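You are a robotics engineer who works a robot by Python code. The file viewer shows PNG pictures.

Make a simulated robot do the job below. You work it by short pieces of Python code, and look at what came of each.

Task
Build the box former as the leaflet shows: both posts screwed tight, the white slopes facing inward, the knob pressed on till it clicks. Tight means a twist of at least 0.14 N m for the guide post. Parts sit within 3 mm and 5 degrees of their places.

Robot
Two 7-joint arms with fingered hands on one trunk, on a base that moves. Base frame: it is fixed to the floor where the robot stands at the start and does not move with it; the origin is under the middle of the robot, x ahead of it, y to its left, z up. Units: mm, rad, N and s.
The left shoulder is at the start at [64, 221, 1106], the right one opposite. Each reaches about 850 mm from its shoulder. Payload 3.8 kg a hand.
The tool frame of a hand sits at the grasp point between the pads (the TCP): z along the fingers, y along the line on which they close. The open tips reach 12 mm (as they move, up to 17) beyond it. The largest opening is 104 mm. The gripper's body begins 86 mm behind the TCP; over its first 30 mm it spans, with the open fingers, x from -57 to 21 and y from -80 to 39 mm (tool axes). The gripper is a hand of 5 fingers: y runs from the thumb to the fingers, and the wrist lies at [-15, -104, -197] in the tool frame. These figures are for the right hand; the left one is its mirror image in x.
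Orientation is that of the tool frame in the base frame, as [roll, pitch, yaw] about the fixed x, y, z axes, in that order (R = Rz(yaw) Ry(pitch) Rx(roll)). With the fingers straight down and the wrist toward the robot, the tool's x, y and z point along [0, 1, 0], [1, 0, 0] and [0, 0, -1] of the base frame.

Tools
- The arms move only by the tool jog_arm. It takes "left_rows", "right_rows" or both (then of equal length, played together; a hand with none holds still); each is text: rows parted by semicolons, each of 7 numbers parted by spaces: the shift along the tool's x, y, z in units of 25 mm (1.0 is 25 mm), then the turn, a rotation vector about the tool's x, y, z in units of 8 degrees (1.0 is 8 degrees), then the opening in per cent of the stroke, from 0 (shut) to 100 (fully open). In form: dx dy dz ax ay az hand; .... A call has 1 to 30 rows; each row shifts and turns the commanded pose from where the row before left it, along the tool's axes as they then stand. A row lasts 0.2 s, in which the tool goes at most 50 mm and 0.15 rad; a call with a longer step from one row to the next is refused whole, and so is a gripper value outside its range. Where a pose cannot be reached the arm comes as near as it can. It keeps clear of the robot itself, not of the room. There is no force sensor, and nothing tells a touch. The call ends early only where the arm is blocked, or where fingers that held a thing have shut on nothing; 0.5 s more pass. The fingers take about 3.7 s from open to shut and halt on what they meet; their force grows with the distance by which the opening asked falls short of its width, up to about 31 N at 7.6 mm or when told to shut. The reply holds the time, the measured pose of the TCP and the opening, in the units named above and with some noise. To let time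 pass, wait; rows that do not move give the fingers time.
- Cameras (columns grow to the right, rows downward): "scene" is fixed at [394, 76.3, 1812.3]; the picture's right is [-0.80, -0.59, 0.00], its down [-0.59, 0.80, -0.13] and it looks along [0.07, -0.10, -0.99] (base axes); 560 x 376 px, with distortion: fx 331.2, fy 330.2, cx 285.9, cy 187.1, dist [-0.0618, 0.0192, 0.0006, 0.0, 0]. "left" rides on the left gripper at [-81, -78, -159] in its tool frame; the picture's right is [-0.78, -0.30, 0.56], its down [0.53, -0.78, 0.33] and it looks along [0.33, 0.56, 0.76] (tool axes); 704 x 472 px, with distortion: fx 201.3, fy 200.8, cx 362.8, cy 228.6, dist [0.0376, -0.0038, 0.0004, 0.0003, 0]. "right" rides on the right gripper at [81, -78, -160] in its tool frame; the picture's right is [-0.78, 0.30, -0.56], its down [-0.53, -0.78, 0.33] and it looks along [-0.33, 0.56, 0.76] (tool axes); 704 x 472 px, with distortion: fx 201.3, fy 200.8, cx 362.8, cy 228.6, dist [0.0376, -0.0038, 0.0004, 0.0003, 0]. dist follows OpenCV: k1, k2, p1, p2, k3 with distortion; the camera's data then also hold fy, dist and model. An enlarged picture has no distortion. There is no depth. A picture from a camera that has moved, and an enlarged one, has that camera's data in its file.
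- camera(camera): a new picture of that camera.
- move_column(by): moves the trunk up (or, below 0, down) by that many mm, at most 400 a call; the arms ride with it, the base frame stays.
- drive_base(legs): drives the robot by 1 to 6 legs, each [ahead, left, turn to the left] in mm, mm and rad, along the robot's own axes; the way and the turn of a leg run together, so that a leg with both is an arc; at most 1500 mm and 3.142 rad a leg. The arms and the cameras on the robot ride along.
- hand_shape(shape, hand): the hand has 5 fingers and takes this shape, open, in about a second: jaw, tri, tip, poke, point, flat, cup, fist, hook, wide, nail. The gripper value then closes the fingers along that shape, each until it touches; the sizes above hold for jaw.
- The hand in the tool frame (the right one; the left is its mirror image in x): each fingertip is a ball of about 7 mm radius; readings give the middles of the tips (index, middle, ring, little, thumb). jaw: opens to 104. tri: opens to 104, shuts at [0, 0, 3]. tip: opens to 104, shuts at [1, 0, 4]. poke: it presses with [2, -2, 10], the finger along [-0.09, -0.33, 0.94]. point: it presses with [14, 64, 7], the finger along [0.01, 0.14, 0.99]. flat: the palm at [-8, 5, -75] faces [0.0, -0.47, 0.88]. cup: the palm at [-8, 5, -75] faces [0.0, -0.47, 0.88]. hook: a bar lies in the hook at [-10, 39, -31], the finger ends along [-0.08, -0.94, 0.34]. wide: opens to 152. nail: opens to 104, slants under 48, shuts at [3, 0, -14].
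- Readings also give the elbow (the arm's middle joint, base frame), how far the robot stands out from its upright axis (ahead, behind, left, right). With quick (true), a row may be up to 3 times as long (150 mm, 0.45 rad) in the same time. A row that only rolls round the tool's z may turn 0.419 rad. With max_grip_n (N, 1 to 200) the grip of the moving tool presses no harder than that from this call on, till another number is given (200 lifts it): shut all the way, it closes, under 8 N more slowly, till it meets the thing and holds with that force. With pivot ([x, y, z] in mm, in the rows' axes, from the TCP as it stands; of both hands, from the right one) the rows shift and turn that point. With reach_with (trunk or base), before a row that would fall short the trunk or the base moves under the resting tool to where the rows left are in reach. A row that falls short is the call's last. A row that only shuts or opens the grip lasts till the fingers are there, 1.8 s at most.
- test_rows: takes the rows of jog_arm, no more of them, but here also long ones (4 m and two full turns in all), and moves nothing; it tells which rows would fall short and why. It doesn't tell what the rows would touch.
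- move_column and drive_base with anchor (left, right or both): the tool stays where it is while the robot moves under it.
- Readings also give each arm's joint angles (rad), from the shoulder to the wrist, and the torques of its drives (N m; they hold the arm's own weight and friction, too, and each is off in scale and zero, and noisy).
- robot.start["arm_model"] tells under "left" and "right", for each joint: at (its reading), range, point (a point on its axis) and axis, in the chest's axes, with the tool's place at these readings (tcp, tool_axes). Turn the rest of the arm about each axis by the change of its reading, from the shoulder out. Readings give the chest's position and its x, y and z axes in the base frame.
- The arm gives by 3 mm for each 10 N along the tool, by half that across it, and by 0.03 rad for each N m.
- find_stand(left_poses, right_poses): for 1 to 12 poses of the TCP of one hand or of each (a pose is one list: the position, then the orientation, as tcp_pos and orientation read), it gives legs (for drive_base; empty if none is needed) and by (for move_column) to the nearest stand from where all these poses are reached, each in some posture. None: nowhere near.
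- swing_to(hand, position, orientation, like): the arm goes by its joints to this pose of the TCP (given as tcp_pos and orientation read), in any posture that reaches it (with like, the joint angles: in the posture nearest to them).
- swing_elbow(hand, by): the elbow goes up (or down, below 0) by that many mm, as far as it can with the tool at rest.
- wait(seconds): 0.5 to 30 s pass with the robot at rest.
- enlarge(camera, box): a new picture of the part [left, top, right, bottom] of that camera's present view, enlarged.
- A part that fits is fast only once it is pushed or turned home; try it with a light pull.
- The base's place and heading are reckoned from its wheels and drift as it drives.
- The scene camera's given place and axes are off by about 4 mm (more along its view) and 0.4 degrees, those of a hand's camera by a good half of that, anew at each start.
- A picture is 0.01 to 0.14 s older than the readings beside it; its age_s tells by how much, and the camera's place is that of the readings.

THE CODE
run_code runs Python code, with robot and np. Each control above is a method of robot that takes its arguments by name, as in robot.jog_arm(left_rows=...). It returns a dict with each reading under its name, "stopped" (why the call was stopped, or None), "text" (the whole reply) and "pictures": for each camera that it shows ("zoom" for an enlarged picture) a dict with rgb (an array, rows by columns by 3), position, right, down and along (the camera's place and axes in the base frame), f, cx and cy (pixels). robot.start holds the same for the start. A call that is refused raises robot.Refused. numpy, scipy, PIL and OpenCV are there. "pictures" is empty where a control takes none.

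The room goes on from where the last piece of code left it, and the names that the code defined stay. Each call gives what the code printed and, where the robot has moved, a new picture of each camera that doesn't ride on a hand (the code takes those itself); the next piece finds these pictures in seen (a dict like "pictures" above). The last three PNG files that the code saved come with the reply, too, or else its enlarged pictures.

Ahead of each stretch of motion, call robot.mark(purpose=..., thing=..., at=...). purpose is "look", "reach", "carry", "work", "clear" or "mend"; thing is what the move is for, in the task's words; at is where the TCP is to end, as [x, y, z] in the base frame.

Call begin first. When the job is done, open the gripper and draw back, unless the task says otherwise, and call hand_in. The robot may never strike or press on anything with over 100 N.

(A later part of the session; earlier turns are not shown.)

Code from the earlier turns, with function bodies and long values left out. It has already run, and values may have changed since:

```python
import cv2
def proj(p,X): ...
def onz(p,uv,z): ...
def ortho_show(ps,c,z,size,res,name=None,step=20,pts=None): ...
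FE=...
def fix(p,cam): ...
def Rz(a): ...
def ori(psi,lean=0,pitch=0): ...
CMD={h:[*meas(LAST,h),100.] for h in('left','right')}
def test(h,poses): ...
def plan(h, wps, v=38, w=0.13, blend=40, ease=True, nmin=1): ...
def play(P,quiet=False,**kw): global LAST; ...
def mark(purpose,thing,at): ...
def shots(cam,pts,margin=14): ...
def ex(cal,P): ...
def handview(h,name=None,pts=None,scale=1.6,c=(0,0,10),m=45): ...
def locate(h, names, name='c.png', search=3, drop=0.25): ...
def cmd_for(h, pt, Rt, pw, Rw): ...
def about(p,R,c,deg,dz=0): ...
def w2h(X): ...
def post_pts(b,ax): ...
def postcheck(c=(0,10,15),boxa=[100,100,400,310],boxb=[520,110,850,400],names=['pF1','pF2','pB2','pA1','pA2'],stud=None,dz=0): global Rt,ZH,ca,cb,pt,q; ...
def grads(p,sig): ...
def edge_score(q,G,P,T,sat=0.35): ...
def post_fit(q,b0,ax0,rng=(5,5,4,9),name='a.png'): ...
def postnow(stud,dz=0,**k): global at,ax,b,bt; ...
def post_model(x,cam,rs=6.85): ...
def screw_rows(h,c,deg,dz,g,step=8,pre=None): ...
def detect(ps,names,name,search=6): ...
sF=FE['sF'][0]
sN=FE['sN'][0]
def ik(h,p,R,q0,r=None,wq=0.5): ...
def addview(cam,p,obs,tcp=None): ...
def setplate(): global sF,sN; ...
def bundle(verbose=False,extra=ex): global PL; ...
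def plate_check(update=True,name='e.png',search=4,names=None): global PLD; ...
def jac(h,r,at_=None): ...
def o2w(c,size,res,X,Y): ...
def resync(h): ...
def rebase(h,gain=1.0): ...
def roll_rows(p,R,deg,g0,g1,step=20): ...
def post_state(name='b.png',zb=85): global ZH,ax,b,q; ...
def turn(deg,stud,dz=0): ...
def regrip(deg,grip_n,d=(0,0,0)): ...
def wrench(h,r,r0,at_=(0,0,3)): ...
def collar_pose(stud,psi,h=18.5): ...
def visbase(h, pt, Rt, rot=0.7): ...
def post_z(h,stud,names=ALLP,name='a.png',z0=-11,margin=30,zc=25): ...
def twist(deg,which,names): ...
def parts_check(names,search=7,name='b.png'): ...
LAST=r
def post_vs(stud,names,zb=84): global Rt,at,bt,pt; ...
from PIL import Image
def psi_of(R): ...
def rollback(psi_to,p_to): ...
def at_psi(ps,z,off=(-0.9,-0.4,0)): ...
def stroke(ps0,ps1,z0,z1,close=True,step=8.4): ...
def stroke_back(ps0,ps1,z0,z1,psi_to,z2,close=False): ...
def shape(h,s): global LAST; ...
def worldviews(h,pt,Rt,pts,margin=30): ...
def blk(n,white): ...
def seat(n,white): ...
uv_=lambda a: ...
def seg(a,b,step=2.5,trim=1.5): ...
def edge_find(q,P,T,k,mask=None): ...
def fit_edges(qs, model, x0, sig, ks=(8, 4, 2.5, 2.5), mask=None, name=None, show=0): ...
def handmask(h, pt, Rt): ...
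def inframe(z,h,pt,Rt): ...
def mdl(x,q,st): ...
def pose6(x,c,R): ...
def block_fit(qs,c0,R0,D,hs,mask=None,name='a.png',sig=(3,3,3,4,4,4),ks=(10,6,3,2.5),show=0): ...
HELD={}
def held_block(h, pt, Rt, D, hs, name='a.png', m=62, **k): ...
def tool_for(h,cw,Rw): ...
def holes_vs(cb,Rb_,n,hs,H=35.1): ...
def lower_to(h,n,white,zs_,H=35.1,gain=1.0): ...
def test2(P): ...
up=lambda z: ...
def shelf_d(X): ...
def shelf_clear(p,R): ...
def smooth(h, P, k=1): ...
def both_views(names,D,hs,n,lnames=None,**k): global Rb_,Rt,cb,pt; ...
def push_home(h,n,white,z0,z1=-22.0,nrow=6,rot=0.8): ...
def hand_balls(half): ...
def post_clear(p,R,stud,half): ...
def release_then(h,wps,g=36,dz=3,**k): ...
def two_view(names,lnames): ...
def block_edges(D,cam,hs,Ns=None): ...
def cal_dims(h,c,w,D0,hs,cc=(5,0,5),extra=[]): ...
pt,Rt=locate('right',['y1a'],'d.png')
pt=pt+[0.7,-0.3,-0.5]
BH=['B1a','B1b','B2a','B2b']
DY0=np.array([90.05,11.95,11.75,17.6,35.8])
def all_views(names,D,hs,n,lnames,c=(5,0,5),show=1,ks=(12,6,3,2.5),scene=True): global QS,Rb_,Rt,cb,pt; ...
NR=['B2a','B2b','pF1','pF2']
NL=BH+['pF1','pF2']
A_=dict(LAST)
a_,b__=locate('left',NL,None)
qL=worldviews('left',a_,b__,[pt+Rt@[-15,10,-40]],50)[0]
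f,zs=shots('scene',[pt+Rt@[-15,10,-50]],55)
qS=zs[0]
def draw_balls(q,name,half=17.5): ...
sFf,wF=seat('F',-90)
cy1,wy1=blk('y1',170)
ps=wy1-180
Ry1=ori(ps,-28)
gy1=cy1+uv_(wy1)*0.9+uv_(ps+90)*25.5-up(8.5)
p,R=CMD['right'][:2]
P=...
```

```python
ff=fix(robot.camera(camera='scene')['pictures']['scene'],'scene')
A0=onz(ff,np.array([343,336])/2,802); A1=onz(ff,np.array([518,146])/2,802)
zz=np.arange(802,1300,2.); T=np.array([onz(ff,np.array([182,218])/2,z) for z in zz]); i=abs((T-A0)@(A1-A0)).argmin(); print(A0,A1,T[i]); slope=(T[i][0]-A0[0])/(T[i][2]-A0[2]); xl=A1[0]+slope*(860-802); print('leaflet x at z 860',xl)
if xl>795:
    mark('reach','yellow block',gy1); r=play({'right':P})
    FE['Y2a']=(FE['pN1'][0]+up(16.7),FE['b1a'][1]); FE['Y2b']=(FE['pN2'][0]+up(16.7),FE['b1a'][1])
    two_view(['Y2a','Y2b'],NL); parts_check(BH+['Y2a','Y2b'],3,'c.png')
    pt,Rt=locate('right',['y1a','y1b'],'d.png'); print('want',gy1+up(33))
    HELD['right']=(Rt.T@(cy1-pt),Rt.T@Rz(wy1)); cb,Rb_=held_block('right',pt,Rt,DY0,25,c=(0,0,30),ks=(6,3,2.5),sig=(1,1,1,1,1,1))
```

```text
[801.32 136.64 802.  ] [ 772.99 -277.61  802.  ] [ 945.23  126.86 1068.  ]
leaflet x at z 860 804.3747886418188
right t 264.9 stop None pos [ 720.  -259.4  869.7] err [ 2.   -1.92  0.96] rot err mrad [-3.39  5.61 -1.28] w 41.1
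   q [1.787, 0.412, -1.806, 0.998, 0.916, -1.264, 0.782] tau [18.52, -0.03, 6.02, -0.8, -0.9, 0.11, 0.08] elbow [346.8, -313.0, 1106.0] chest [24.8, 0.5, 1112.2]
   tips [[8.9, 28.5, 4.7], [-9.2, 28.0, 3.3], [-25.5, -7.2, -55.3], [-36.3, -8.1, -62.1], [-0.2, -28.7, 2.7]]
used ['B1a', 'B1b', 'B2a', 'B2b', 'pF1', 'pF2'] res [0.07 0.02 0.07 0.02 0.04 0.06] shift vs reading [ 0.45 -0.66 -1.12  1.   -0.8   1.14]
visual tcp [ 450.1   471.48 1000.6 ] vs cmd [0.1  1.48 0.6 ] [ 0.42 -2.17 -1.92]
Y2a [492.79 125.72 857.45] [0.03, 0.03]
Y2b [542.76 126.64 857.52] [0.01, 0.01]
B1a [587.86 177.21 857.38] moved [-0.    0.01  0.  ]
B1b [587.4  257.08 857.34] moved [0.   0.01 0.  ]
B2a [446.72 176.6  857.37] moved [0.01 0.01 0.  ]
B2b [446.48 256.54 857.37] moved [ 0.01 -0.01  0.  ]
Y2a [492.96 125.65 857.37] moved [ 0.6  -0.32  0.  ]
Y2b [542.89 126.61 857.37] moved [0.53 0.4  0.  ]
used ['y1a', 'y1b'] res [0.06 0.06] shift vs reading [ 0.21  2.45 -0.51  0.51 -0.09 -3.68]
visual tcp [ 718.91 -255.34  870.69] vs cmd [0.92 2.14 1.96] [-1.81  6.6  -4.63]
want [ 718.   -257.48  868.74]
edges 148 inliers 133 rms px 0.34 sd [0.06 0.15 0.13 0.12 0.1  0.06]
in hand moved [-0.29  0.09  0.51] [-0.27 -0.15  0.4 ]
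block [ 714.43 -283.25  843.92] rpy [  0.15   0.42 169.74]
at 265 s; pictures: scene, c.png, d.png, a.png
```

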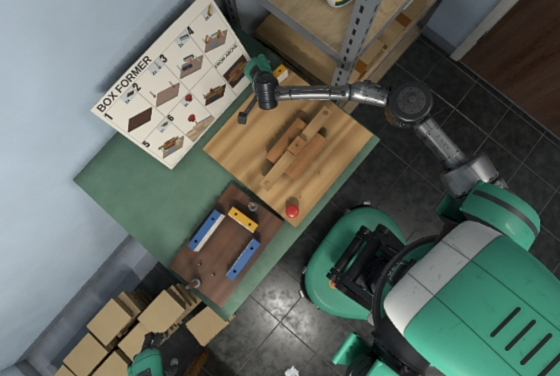

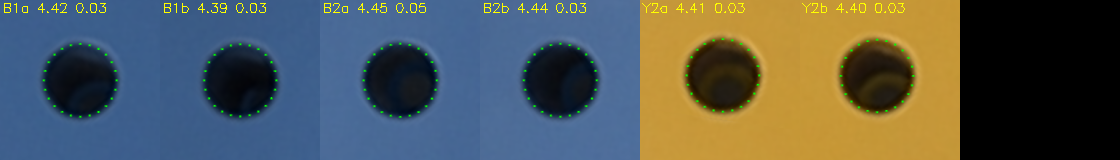

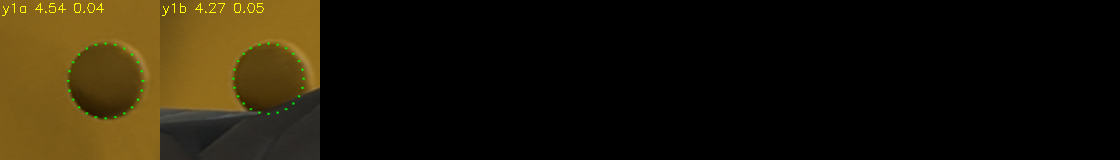

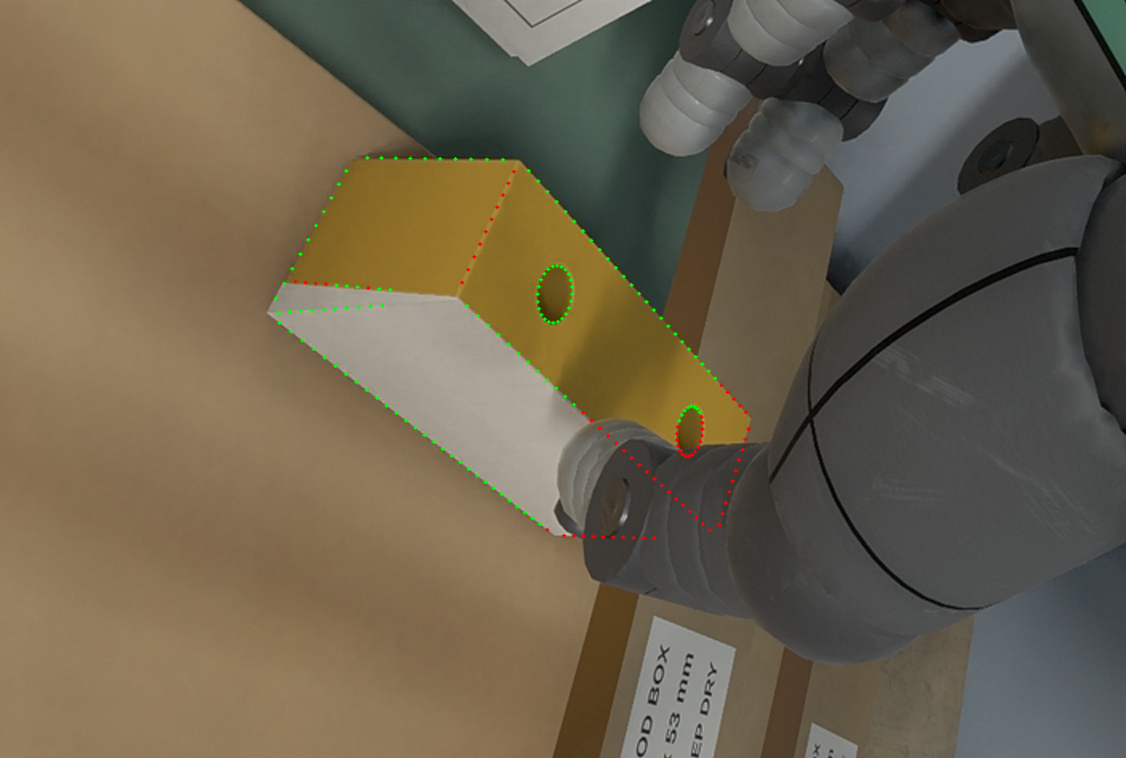

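```python
e,Re=cmd_for('right',pt,Rt,gy1,Ry1); e=e+[0,-0.6,0]
P=plan('right',[(e,Ry1,38)],v=9)+[(e,Ry1,34),(e,Ry1,0)]; r=play({'right':P},max_grip_n=24)
pt=gy1.copy(); HELD['right']=(Rt.T@(cy1-pt),Rt.T@Rz(wy1)); cb,Rb_=held_block('right',pt,Rt,DY0,25,c=(0,0,5),m=55,ks=(18,10,5,2.5,2.5))
print('block centre from the TCP along the block',(cb-pt)@Rb_[:,1],'top above TCP',cb[2]-pt[2])
```

```text
right t 268.3 stop None pos [ 717.3 -261.8  836.8] err [ 0.22 -1.58  3.02] rot err mrad [-2.4   5.43 -1.28] w 20.9
   q [1.728, 0.408, -1.813, 0.983, 0.878, -1.22, 0.819] tau [18.65, 0.3, 5.94, -1.12, -0.82, -0.01, 0.0] elbow [343.9, -312.3, 1088.9] chest [24.8, 0.6, 1112.2]
   tips [[6.7, 17.0, 3.6], [-10.0, 15.9, 3.2], [-24.6, -7.3, -60.2], [-36.2, -7.9, -66.7], [-0.9, -19.2, 1.5]]
edges 86 inliers 72 rms px 0.39 sd [0.14 0.28 0.28 0.16 0.11 0.13]
in hand moved [0.01 0.98 0.38] [-0.33  0.76  1.57]
block [ 715.37 -283.09  843.89] rpy [ -0.76   1.03 168.72]
block centre from the TCP along the block 25.521671370893504 top above TCP 8.150395074615744
at 268 s; pictures: scene, a.png
```

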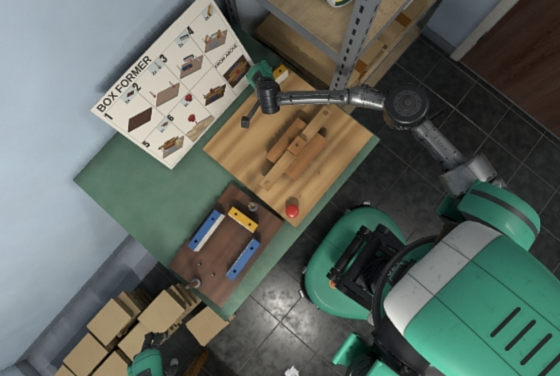

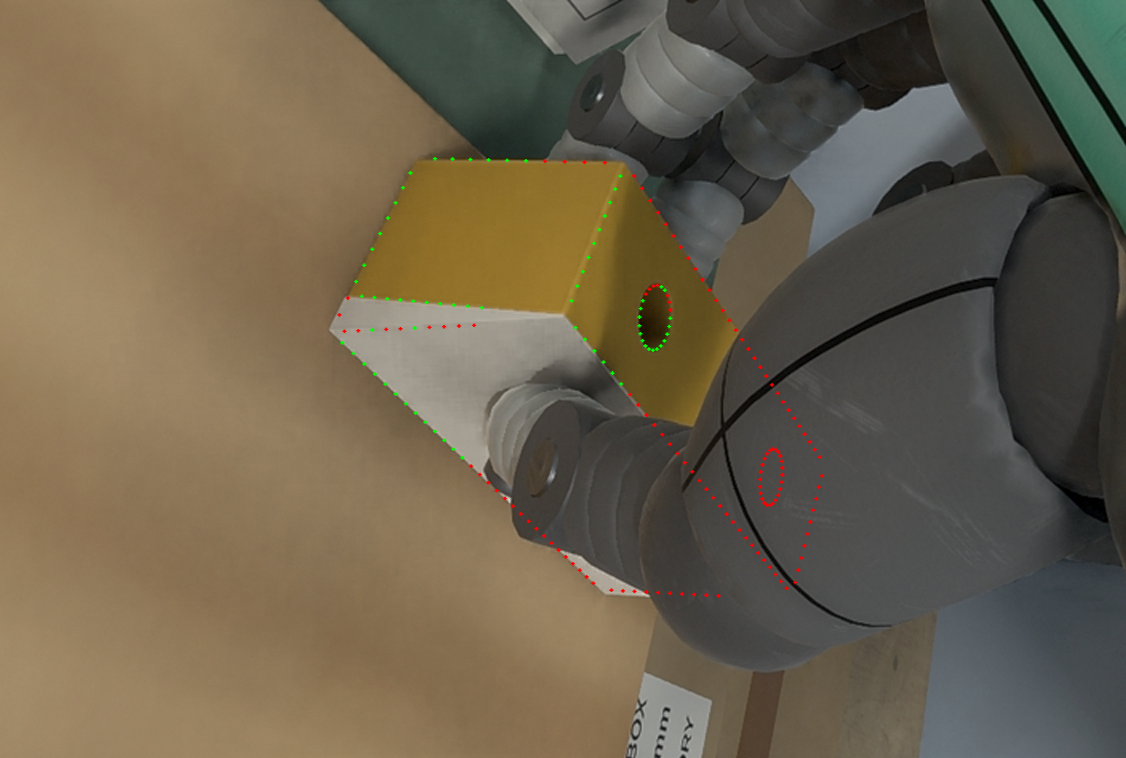

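```python
Rw=ori(90.3+0.8,-28); pw=sFf+up(36+13)-Rw@HELD['right'][0]+[-2,-3,0]
p,R=CMD['right'][:2]
P=plan('right',[(p+up(70),R,0),([605,20,980],ori(45,-28),0),([500,225,970],ori(86,-28),0),(pw+[-3,-24,36],Rw,0)],v=32,w=0.125,blend=40)
a=P[-1][0]; P=P[:-1]+[(a+(pw-a)*t,Rw,0) for t in (0.18,0.5,0.8,1)]; P=smooth('right',P)
print(len(P),test('right',P[-30:])[:40],min(post_clear(q[0],q[1],sF,18) for q in P),min(post_clear(q[0],q[1],sN,18) for q in P),min(shelf_clear(q[0],q[1])[0] for q in P)); print([q[0].round(0).tolist() for q in P[13:]])
```

```text
29 every row is in reach
right fingertips a 17.4 49.4 75
[[606.0, 14.0, 975.0], [593.0, 42.0, 978.0], [579.0, 70.0, 977.0], [565.0, 98.0, 976.0], [551.0, 126.0, 975.0], [537.0, 153.0, 973.0], [523.0, 181.0, 972.0], [510.0, 208.0, 967.0], [500.0, 233.0, 956.0], [492.0, 254.0, 940.0], [488.0, 270.0, 925.0], [487.0, 281.0, 911.0], [487.0, 290.0, 900.0], [488.0, 296.0, 890.0], [489.0, 301.0, 884.0], [489.0, 302.0, 882.0]]
at 268 s; pictures: scene
```

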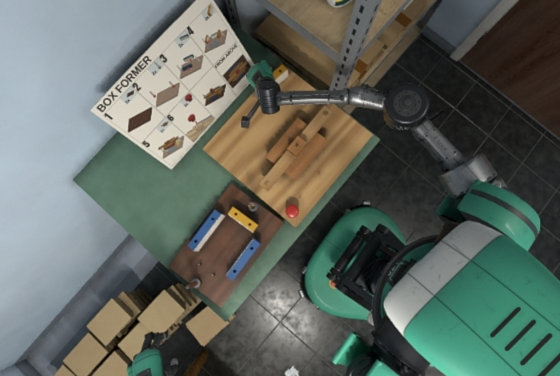

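```python
mark('carry','yellow block',pw+[2,3,-32.3]); r=play({'right':P})
parts_check(BH+['Y2a','Y2b'],3,'c.png')
NL=BH+['Y2a','Y2b']; NR=['B2a','B2b','B1a','B1b','Y2a','Y2b','pF1']
all_views(NR,DY0,25,'F',NL,c=(0,0,5),show=1,ks=(18,12,6,3,2.5))
```

```text
right t 274.6 stop None pos [489.9 303.  883. ] err [1.09 1.03 1.42] rot err mrad [-4.17  5.62 -3.75] w 20.9
   q [1.684, -0.239, -1.607, 1.199, 1.115, -0.824, -0.15] tau [13.69, -0.44, 7.66, 0.78, -0.41, 0.83, -0.02] elbow [339.6, -122.6, 1080.1] chest [26.1, 0.7, 1112.2]
   tips [[7.8, 16.2, 3.8], [-10.0, 15.9, 3.2], [-24.6, -3.8, -65.1], [-37.0, -5.2, -70.0], [-0.9, -19.2, 1.5]]
B1a [587.87 177.2  857.38] moved [ 0.01 -0.    0.  ]
B1b [587.4  257.06 857.34] moved [ 0.   -0.02  0.  ]
B2a [446.73 176.61 857.37] moved [0.01 0.01 0.  ]
Y2a [493.06 125.6  857.37] moved [ 0.11 -0.05  0.  ]
Y2b [542.91 126.61 857.37] moved [ 0.02 -0.01  0.  ]
used ['B2a', 'B2b', 'B1a', 'B1b'] res [0.04 0.03 0.07 0.07] shift vs reading [ 1.57 -0.66 -0.14  1.23 -0.1  -1.83]
visual tcp [489.93 302.94 882.43] vs cmd [1.12 0.98 0.85] [-4.01  4.64 -2.83]
used ['B2a', 'B2b'] res [0.04 0.04] shift vs reading [ 0.6  -0.53 -0.71  1.86 -0.14  0.6 ]
visual tcp [ 450.54  471.68 1001.  ] vs cmd [0.54 1.68 1.  ] [ 1.19 -1.37 -2.64]
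edges 277 inliers 248 rms px 0.36 sd [0.05 0.03 0.05 0.07 0.06 0.04]
in hand moved [ 0.4  -0.44 -2.38] [-0.27 -1.78 -0.76]
block [514.16 304.89 892.31] rpy [  0.58   1.05 -89.21]
hole mouth vs pF2 [-1.95 -1.64 15.9 ]
hole mouth vs pF1 [-1.94 -2.07 15.4 ]
at 275 s; pictures: scene, c.png, d.png, a.png
```

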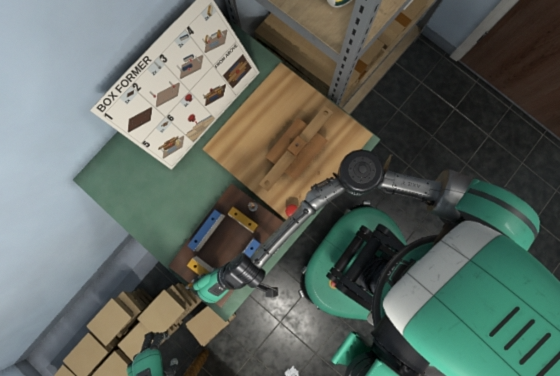

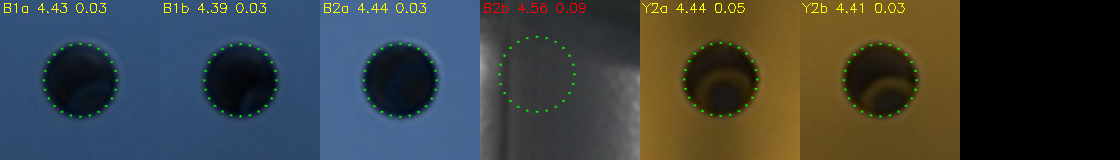

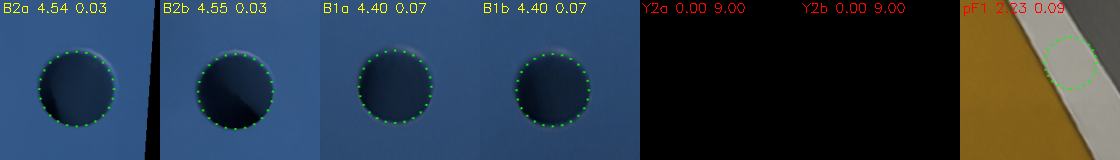

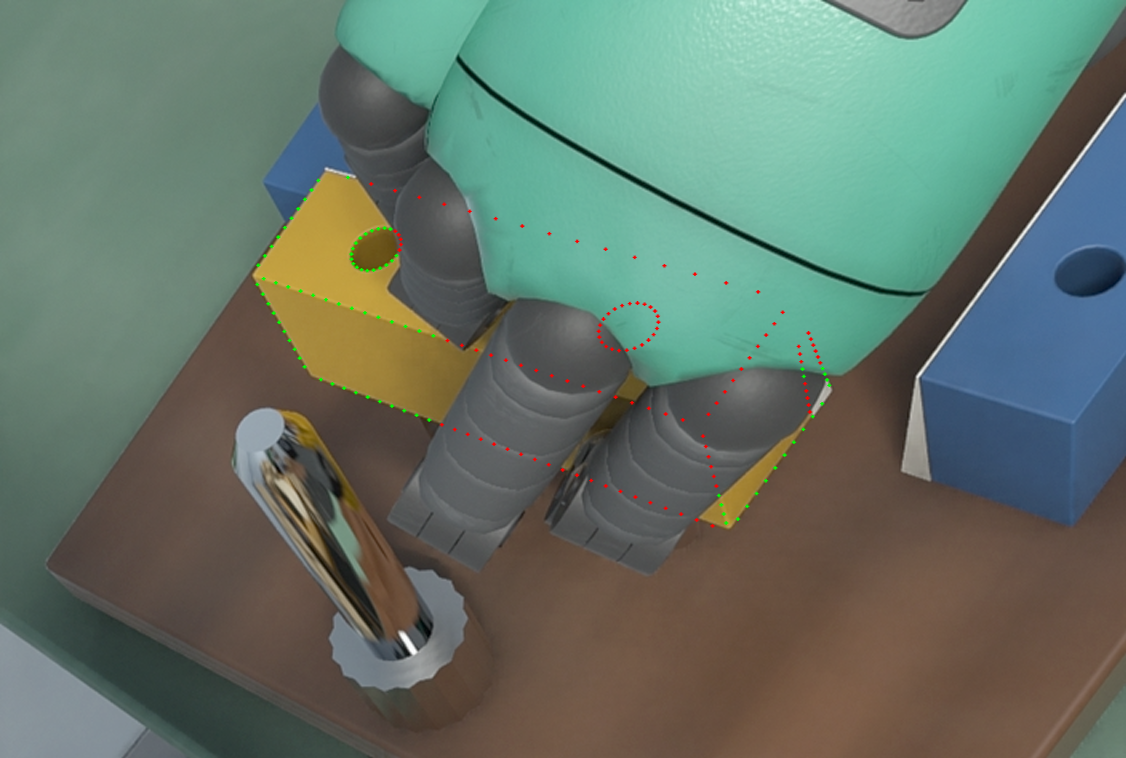

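```python
A_=dict(LAST); NR=['B2a','B2b','B1a','B1b']; r=push_home('right','F',-90,15,z1=2.0,nrow=5,rot=0.9)
all_views(NR,DY0,25,'F',NL,c=(0,0,5),show=0)
```

```text
right t 275.7 stop None pos [493.6 303.1 868.7] err [ 2.61 -1.42  0.49] rot err mrad [-0.16  5.44 -3.38] w 21.0
   q [1.663, -0.26, -1.62, 1.152, 1.121, -0.819, -0.169] tau [14.07, -1.0, 7.8, 0.68, -0.42, 0.84, 0.07] elbow [337.6, -116.2, 1074.3] chest [25.8, 0.7, 1112.2]
   tips [[8.4, 16.2, 2.5], [-8.6, 16.9, 3.6], [-24.6, -3.8, -65.1], [-37.0, -5.2, -70.0], [-1.8, -17.6, 2.4]]
used ['B2a', 'B2b', 'B1a'] res [0.03 0.03 0.02] shift vs reading [ 0.92 -0.37 -0.56 -0.09 -1.51  0.37]
visual tcp [493.11 303.67 869.43] vs cmd [ 2.12 -0.86  1.22] [ 0.02  3.91 -2.4 ]
used ['B2a', 'B2b'] res [0.04 0.04] shift vs reading [ 0.63 -0.52 -0.65  1.73 -0.14  0.52]
visual tcp [ 450.35  471.68 1000.85] vs cmd [0.35 1.68 0.85] [ 1.02 -1.26 -2.67]
edges 264 inliers 228 rms px 0.34 sd [0.06 0.03 0.05 0.08 0.07 0.04]
in hand moved [-0.4   1.35  0.88] [ 0.71  1.52 -2.43]
block [518.19 306.9  878.47] rpy [ -1.47  -1.39 -87.81]
hole mouth vs pF2 [ 0.81 -0.6   1.18]
hole mouth vs pF1 [ 0.87 -2.23  2.47]
at 276 s; pictures: scene, d.png, a.png
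```

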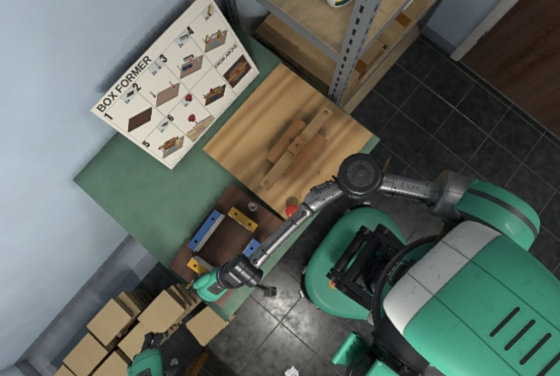

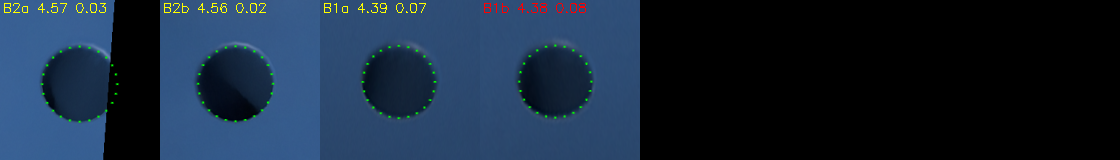

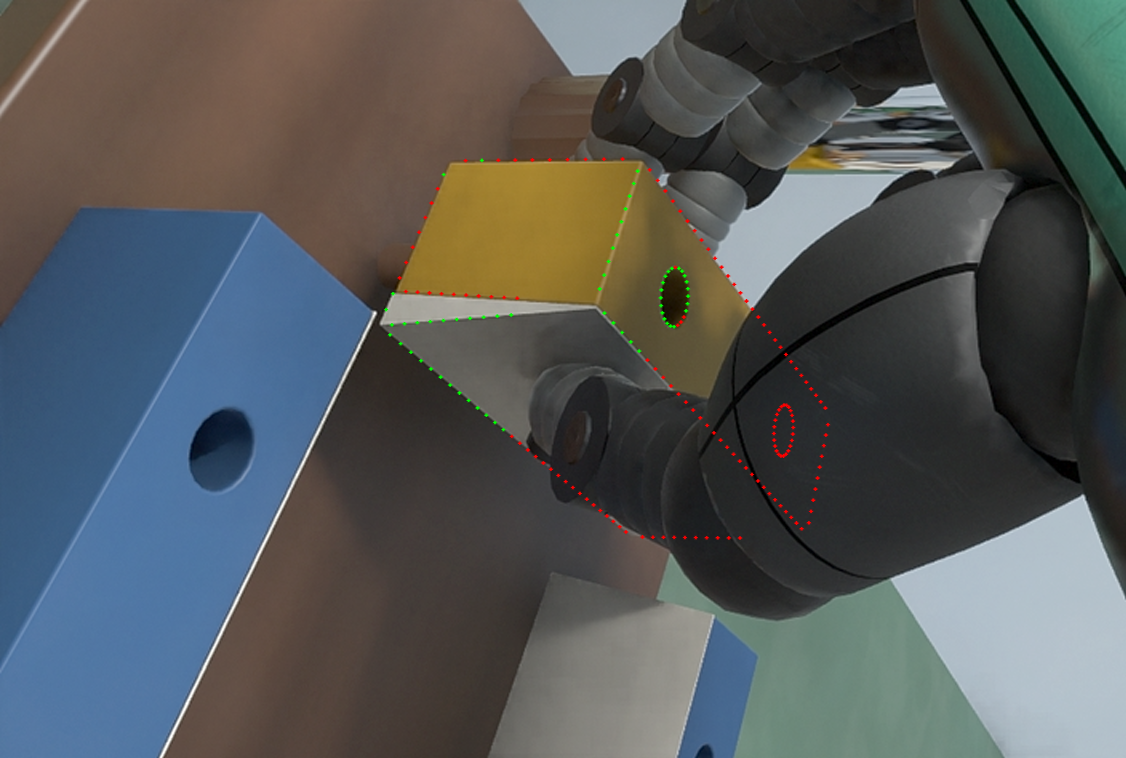

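```python
p,R=CMD['right'][:2]; mid=cb+Rb_@[0,0,-36]; Q=Rz(-1.2); d=np.array([-0.8,1.5,0])+(Q@(pt-mid)-(pt-mid)); R=Q@R; print(d)
r=play({'right':[(p+d*0.6,Rz(0.5)@R,0),(p+d-up(0.3),R,0),(p+d-up(1.2),R,0),(p+d-up(2.8),R,0),(p+d-up(4.5),R,0),(p+d-up(6.2),R,0)]})
all_views(NR,DY0,25,'F',NL,c=(0,0,5),show=1); wrench('right',LAST,A_)
```

```text
[-0.84  2.01  0.  ]
right t 277.3 stop None pos [491.3 306.  861.6] err [ 1.15 -0.53 -0.41] rot err mrad [-0.95  3.44  0.92] w 21.0
   q [1.651, -0.274, -1.63, 1.138, 1.096, -0.815, -0.143] tau [13.84, -1.46, 7.94, 0.66, -0.26, 0.85, 0.01] elbow [336.5, -112.5, 1072.4] chest [25.7, 0.7, 1112.2]
   tips [[8.4, 16.2, 2.5], [-8.6, 16.9, 3.6], [-24.6, -3.8, -65.1], [-37.0, -5.2, -70.0], [-1.4, -18.8, 3.0]]
used ['B2b'] res [0.] shift vs reading [ 0.39 -0.95  0.06 -0.02  0.01  0.2 ]
visual tcp [491.11 306.   863.56] vs cmd [ 0.97 -0.53  1.55] [0.58 4.89 2.92]
used ['B1a', 'B1b', 'B2a', 'B2b'] res [0.08 0.07 0.05 0.03] shift vs reading [ 0.51 -0.6  -0.71  1.65 -0.44  0.86]
visual tcp [ 450.23  471.61 1000.78] vs cmd [0.23 1.61 0.78] [ 0.94 -1.55 -2.34]
edges 257 inliers 234 rms px 0.32 sd [0.05 0.03 0.05 0.07 0.06 0.05]
in hand moved [-0.35 -0.08  0.99] [0.23 0.25 0.74]
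block [517.01 308.74 871.86] rpy [ -1.76  -1.23 -89.47]
hole mouth vs pF2 [-0.56  0.64 -5.55]
hole mouth vs pF1 [-0.53  0.46 -4.01]
on hand, tool axes: F [ 1.91 -4.91 -0.45] M [-0.9  -0.54  0.35] | 4-dof F [-0.25 -0.29  0.56] Mz(world) 0.022 res [ 0.11 -0.63  0.07 -0.37  0.08 -0.08 -0.  ]
at 277 s; pictures: scene, d.png, a.png
```

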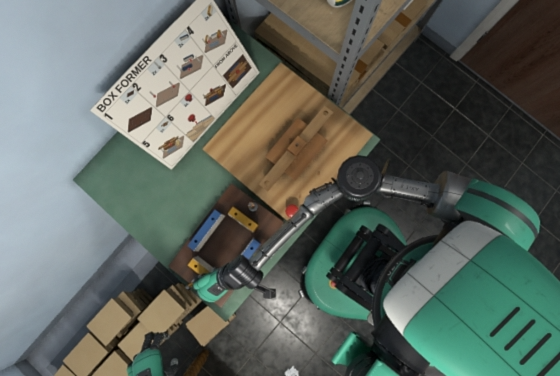

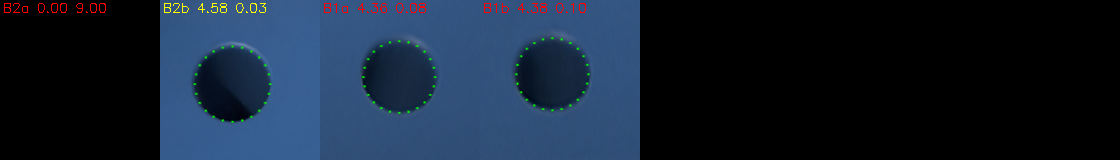

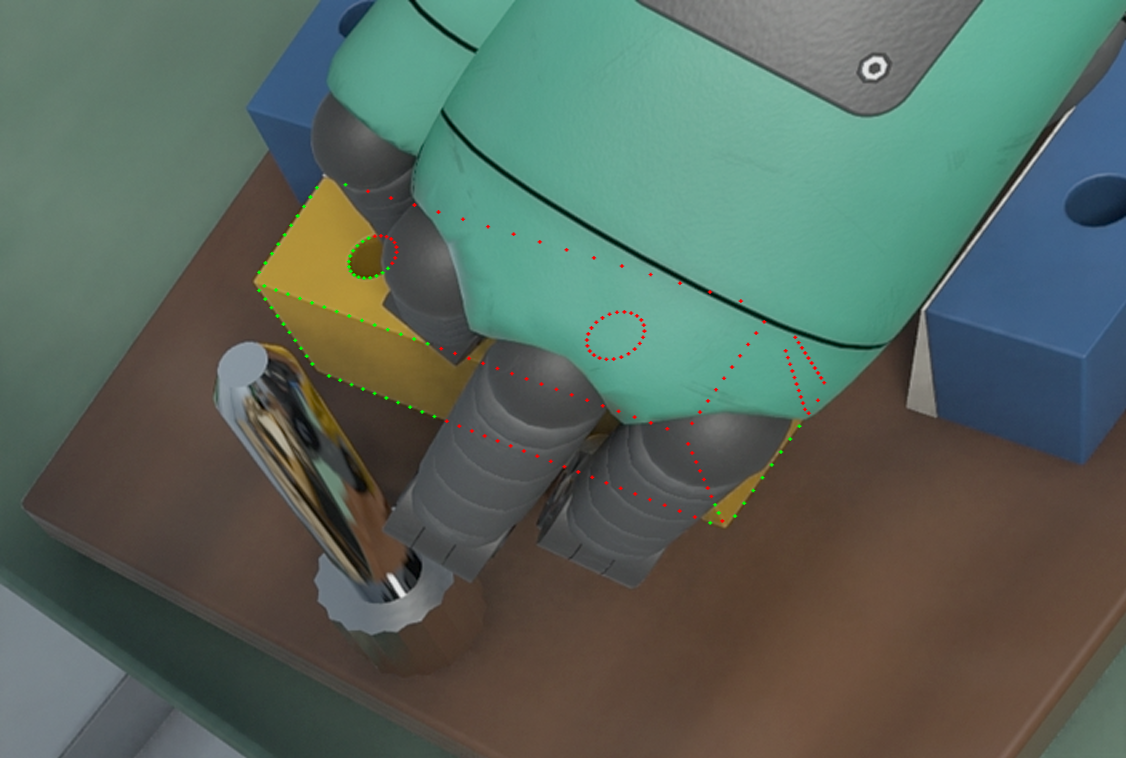

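```python
r=push_home('right','F',-90,-5,z1=-22,nrow=6,rot=0.75)
try: all_views(NR,DY0,25,'F',NL,c=(0,0,5),show=1)
except Exception as ex: print('no fit',ex)
wrench('right',LAST,A_); FE['barR']=(np.array([512.5,-272.3,864.2]),FE['barL'][1]); parts_check(BH+['barL','barR','kpin'],3,'c.png')
f,zs=shots('scene',[[x,y,860] for x in (440,520,590) for y in (10,-70,-150,-230,-300)],margin=45)
ortho_show(zs,(500,-135),864.2,(400,240),2.8,'b.png',pts=[FE[k][0] for k in ['barL','barR']]);
```

```text
right t 278.9 stop None pos [491.9 306.3 847.1] err [2.05 0.81 3.12] rot err mrad [-0.55 -0.68  1.85] w 20.9
   q [1.58, -0.264, -1.614, 1.155, 0.974, -0.81, -0.113] tau [11.73, -2.96, 5.83, 1.03, -0.05, 0.42, 0.15] elbow [334.4, -115.9, 1055.2] chest [25.3, 0.6, 1111.6]
   tips [[8.4, 16.2, 2.5], [-9.5, 15.8, 4.4], [-24.6, -3.8, -65.1], [-37.0, -5.2, -70.0], [-1.4, -18.8, 3.0]]
used ['B2b'] res [0.] shift vs reading [-0.22 -0.66 -0.15  0.04 -0.03  0.06]
visual tcp [491.03 306.07 848.23] vs cmd [1.18 0.58 4.25] [-0.56 -0.38  1.9 ]
used ['B1a', 'B1b', 'B2a', 'B2b'] res [0.06 0.08 0.04 0.04] shift vs reading [ 0.84 -0.32 -0.97  0.66  0.02  0.1 ]
visual tcp [ 450.16  471.45 1000.9 ] vs cmd [0.16 1.45 0.9 ] [ 0.33 -1.71 -3.09]
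edges 237 inliers 208 rms px 0.34 sd [0.05 0.03 0.06 0.08 0.07 0.05]
in hand moved [ 0.15 -0.7  -0.43] [-0.04 -0.18  0.89]
block [516.35 307.88 857.59] rpy [  0.04   0.09 -90.48]
hole mouth vs pF2 [ -0.09   0.19 -19.06]
hole mouth vs pF1 [ -0.08   0.86 -19.09]
on hand, tool axes: F [-2.54 -8.82 -4.52] M [-1.69  0.06 -0.06] | 4-dof F [-3.49 -1.56 -3.54] Mz(world) 0.075 res [ 0.44 -1.62 -0.22 -0.24 -0.24 -0.24  0.  ]
B1a [587.86 177.22 857.38] moved [-0.    0.01  0.  ]
B1b [587.4  257.08 857.34] moved [-0.01  0.02  0.  ]
B2a [446.72 176.61 857.37] moved [-0.01 -0.    0.  ]
barL [524.35   1.31 864.22] moved [ 0.36 -0.17  0.  ]
barR [ 512.65 -272.45  864.2 ] moved [ 0.15 -0.15  0.  ]
kpin [ 518.55 -135.56  900.41] moved [-0.02  0.03  0.  ]
at 279 s; pictures: scene, a.png, c.png, b.png
```

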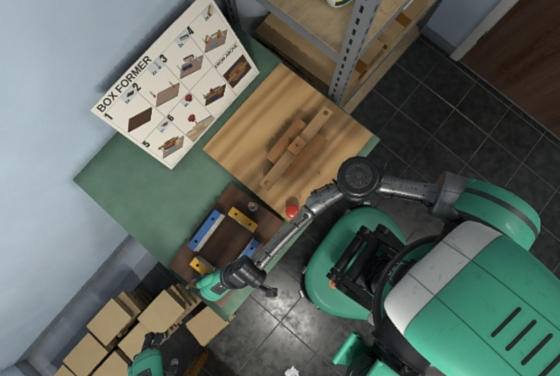

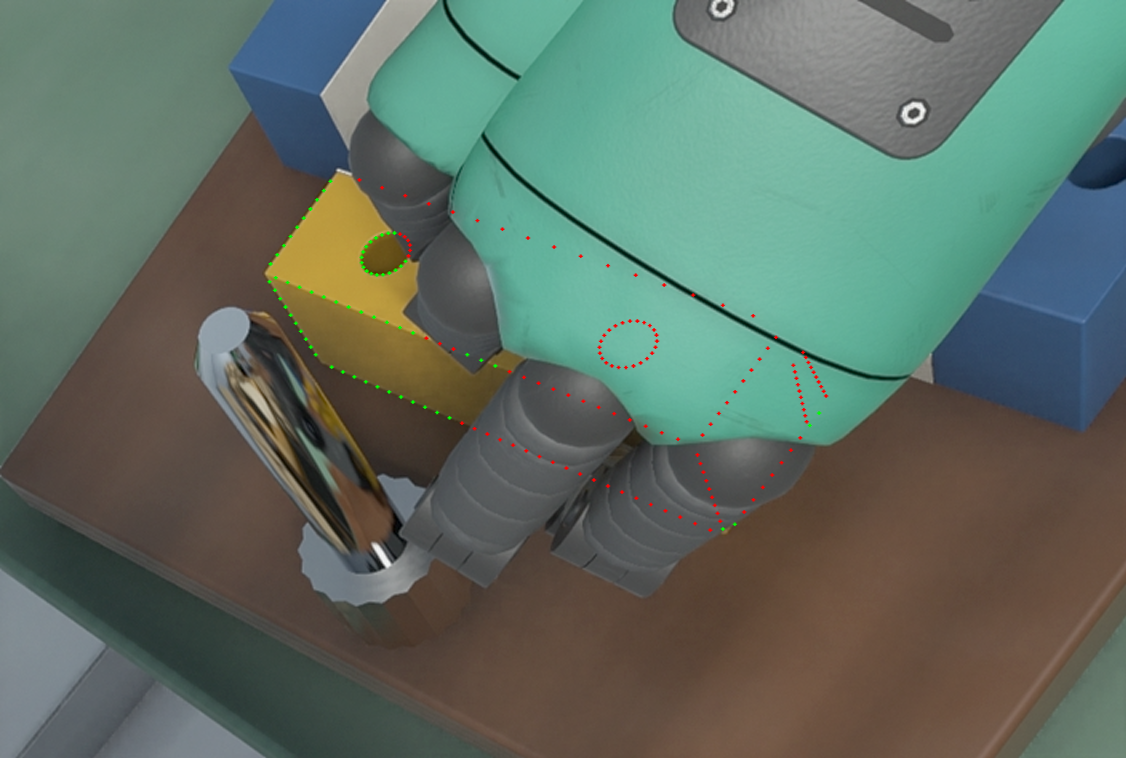

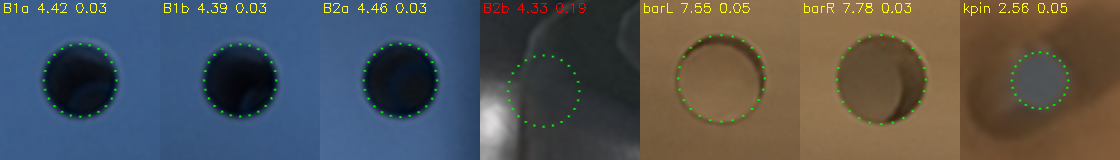

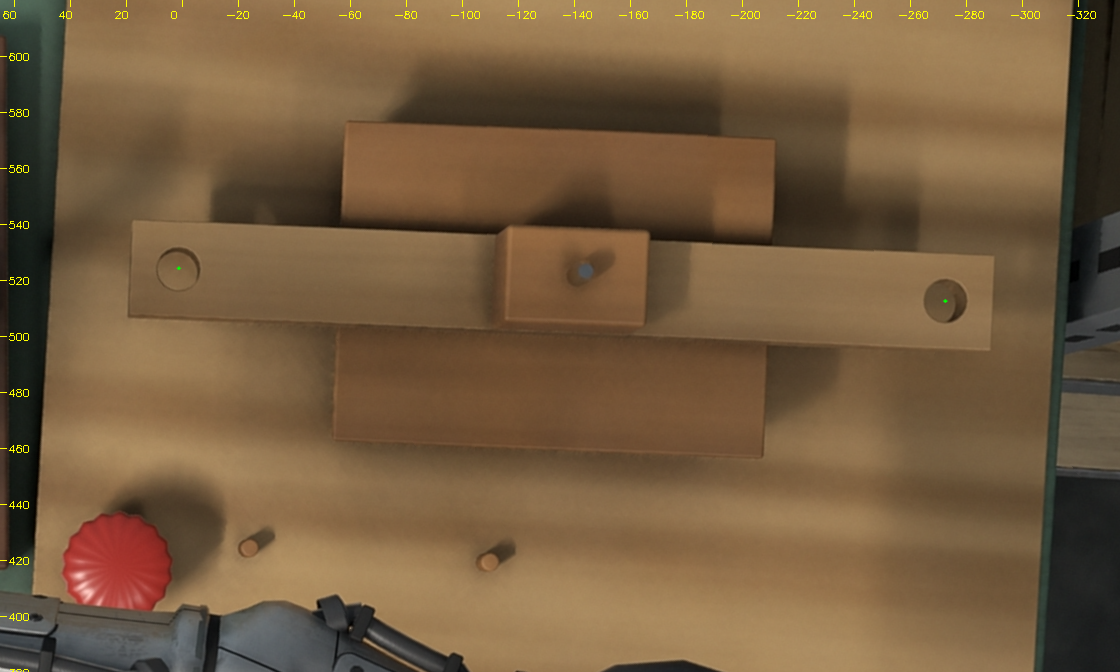

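```python
cP=(FE['barL'][0]+FE['barR'][0])/2; d=FE['barL'][0]-FE['barR'][0]; wP=np.degrees(np.arctan2(d[1],d[0]))-90; print(cP,wP,np.linalg.norm(d),np.linalg.norm(sF-sN))
gP=np.r_[cP[:2],877.]; RP=ori(wP)
p,R=CMD['right'][:2]
P=release_then('right',[(p+up(50)+[-3,-1,0],R,36),([490,240,975],ori(78,-24),42),([508,20,980],ori(28,-9),52),(gP+up(80),RP,52),(gP+up(42),RP,52)],g=32,v=30,blend=30)
print(len(P),test('right',P+[(gP,RP,52)])[:40],min(shelf_clear(q[0],q[1])[0] for q in P),[float(post_clear(q[0],q[1],sF,24)) for q in P[:8]],min(post_clear(q[0],q[1],sN,34) for q in P)); print([q[0].round(0).tolist() for q in P])
if 'every row' in test('right',P):
    mark('reach','punch',gP); r=play({'right':P})
    FE['Y1a']=(FE['pF1'][0]+up(16.7),FE['b1a'][1]); FE['Y1b']=(FE['pF2'][0]+up(16.7),FE['b1a'][1])
    two_view(['Y1a','Y1b'],NL); AH=BH+['Y2a','Y2b','Y1a','Y1b']; parts_check(AH,3,'c.png')
    pt,Rt=locate('right',['barL','kpin','barR','Y2a','Y2b'],'d.png'); print('want',gP+up(42)); ZH=handview('right','b.png',c=(30,0,50),m=110)
```

```text
[ 518.5  -135.57  864.21] -2.447916991728704 274.01015423123266 273.9918073797495
24 every row is in reach
right fingertips a 136 [7.7, 8.8, 11.2, 13.3, 18.6, 34.4, 60.1, 84.8] 43.5
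[[490.0, 305.0, 847.0], [490.0, 305.0, 850.0], [489.0, 305.0, 859.0], [488.0, 302.0, 878.0], [488.0, 293.0, 903.0], [488.0, 278.0, 927.0], [489.0, 259.0, 949.0], [491.0, 237.0, 965.0], [492.0, 211.0, 974.0], [495.0, 182.0, 976.0], [497.0, 152.0, 977.0], [500.0, 123.0, 978.0], [502.0, 93.0, 978.0], [504.0, 63.0, 979.0], [507.0, 33.0, 979.0], [509.0, 4.0, 977.0], [511.0, -26.0, 973.0], [513.0, -55.0, 969.0], [515.0, -85.0, 965.0], [517.0, -111.0, 958.0], [518.0, -129.0, 945.0], [518.0, -135.0, 931.0], [519.0, -136.0, 922.0], [519.0, -136.0, 919.0]]
right t 284.2 stop None pos [ 518.7 -137.6  920.7] err [ 0.2  -2.03  1.7 ] rot err mrad [-2.88  2.72 -2.08] w 53.2
   q [1.674, 0.927, -1.438, 2.107, 0.951, -1.433, 1.237] tau [11.87, -0.17, 7.9, 0.03, -0.82, 0.25, 0.01] elbow [262.8, -436.6, 1091.4] chest [25.2, -0.0, 1114.4]
   tips [[9.6, 34.0, 3.4], [-8.4, 33.5, 4.4], [-25.4, -7.4, -55.4], [-36.5, -8.4, -61.1], [0.2, -34.7, 3.5]]
used ['B1a', 'B1b', 'B2a', 'B2b', 'Y2a', 'Y2b'] res [0.01 0.06 0.13 0.01 0.14 0.04] shift vs reading [ 0.41 -0.57 -1.22  0.88 -0.79  1.68]
visual tcp [ 449.97  471.45 1000.5 ] vs cmd [-0.03  1.45  0.5 ] [ 0.3  -2.15 -1.53]
Y1a [490.78 306.95 857.61] [0.0, 0.0]
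Y1b [540.79 307.32 857.65] [0.03, 0.03]
B1a [587.86 177.21 857.38] moved [-0. -0.  0.]
B1b [587.4  257.08 857.34] moved [-0. -0.  0.]
B2a [446.72 176.6  857.37] moved [-0.01 -0.01  0.  ]
B2b [446.34 256.74 857.37] moved [-0.14  0.2   0.  ]
Y2a [492.96 125.66 857.37] moved [-0.1   0.05  0.  ]
Y2b [542.9  126.62 857.37] moved [-0.01  0.01  0.  ]
Y1a [490.81 307.   857.37] moved [-0.65 -0.28  0.  ]
Y1b [540.81 307.37 857.37] moved [-0.65 -0.16  0.  ]
used ['barL', 'kpin', 'barR'] res [0.02 0.04 0.02] shift vs reading [ 1.15 -0.17  0.19 -0.62 -0.42 -0.86]
visual tcp [ 519.47 -135.43  921.3 ] vs cmd [0.97 0.14 2.3 ] [-3.27  2.41 -3.42]
want [ 518.5  -135.57  919.  ]
at 284 s; pictures: scene, c.png, d.png, b.png
```

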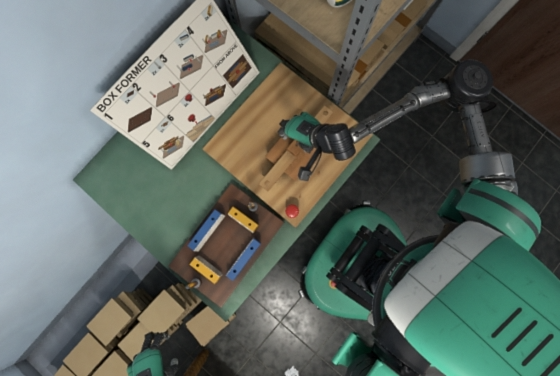

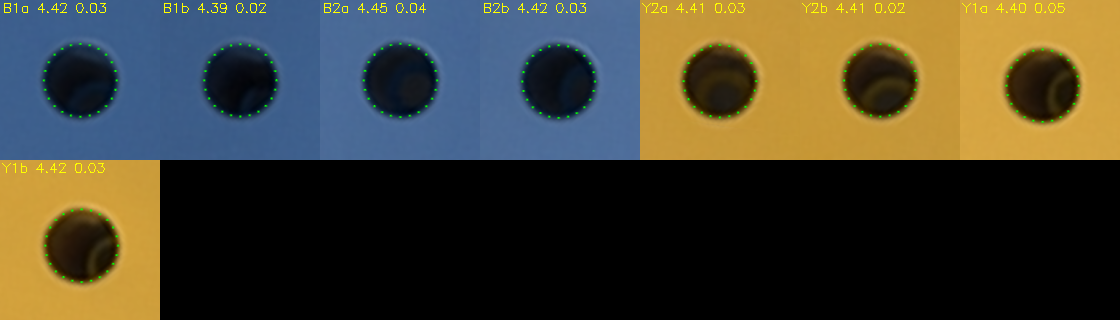

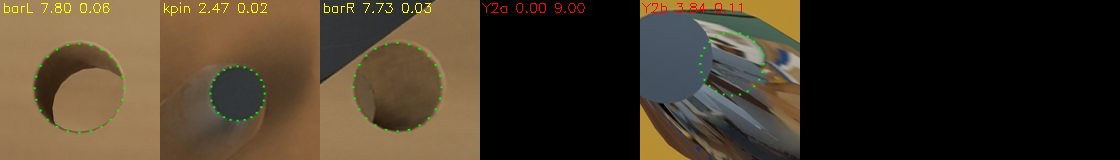

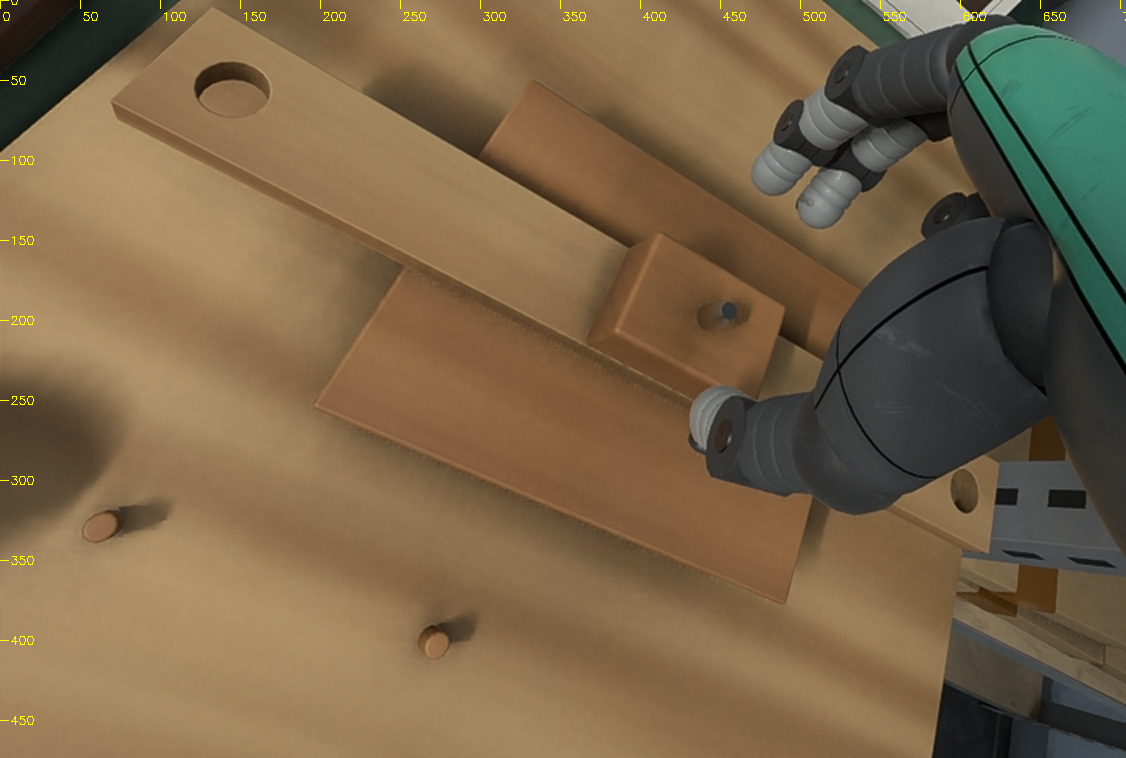

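```python
gP[2]=876; e,Re=cmd_for('right',pt,Rt,gP,RP)
P=plan('right',[(e,RP,47)],v=11)+[(e,RP,42),(e,RP,0)]; r=play({'right':P},max_grip_n=200)
P0={k:FE[k][0].copy() for k in ('barL','barR','kpin')}
parts_check(['barL','barR'],6,'c.png'); pt,Rt=locate('right',['barL','kpin','barR'],'d.png'); print('want',gP); ZH=handview('right','b.png',c=(0,0,0),m=50); A_=dict(LAST)
```

```text
right t 287.8 stop None pos [ 518.6 -136.7  874.3] err [ 1.07 -0.99  0.6 ] rot err mrad [-3.97  0.76 -0.07] w 23.9
   q [1.585, 0.929, -1.485, 2.107, 0.84, -1.368, 1.278] tau [13.17, 1.24, 8.6, 0.46, -0.84, 0.1, 0.03] elbow [259.0, -439.1, 1071.0] chest [25.2, -0.0, 1114.4]
   tips [[8.3, 20.4, 3.0], [-10.2, 20.1, 2.4], [-25.1, -7.6, -60.7], [-36.0, -8.0, -67.0], [-0.3, -21.6, 3.2]]
barL [524.38   1.31 864.22] moved [ 0.03 -0.01  0.  ]
barR [ 512.6  -272.26  864.2 ] moved [-0.05  0.19  0.  ]
used ['barL', 'kpin', 'barR'] res [0.04 0.07 0.02] shift vs reading [-0.28  1.16 -0.41  1.44 -0.66 -3.01]
visual tcp [ 517.84 -135.09  874.68] vs cmd [0.3  0.62 0.99] [-3.36  2.14 -2.06]
want [ 518.5  -135.57  876.  ]
at 288 s; pictures: scene, c.png, d.png, b.png
```

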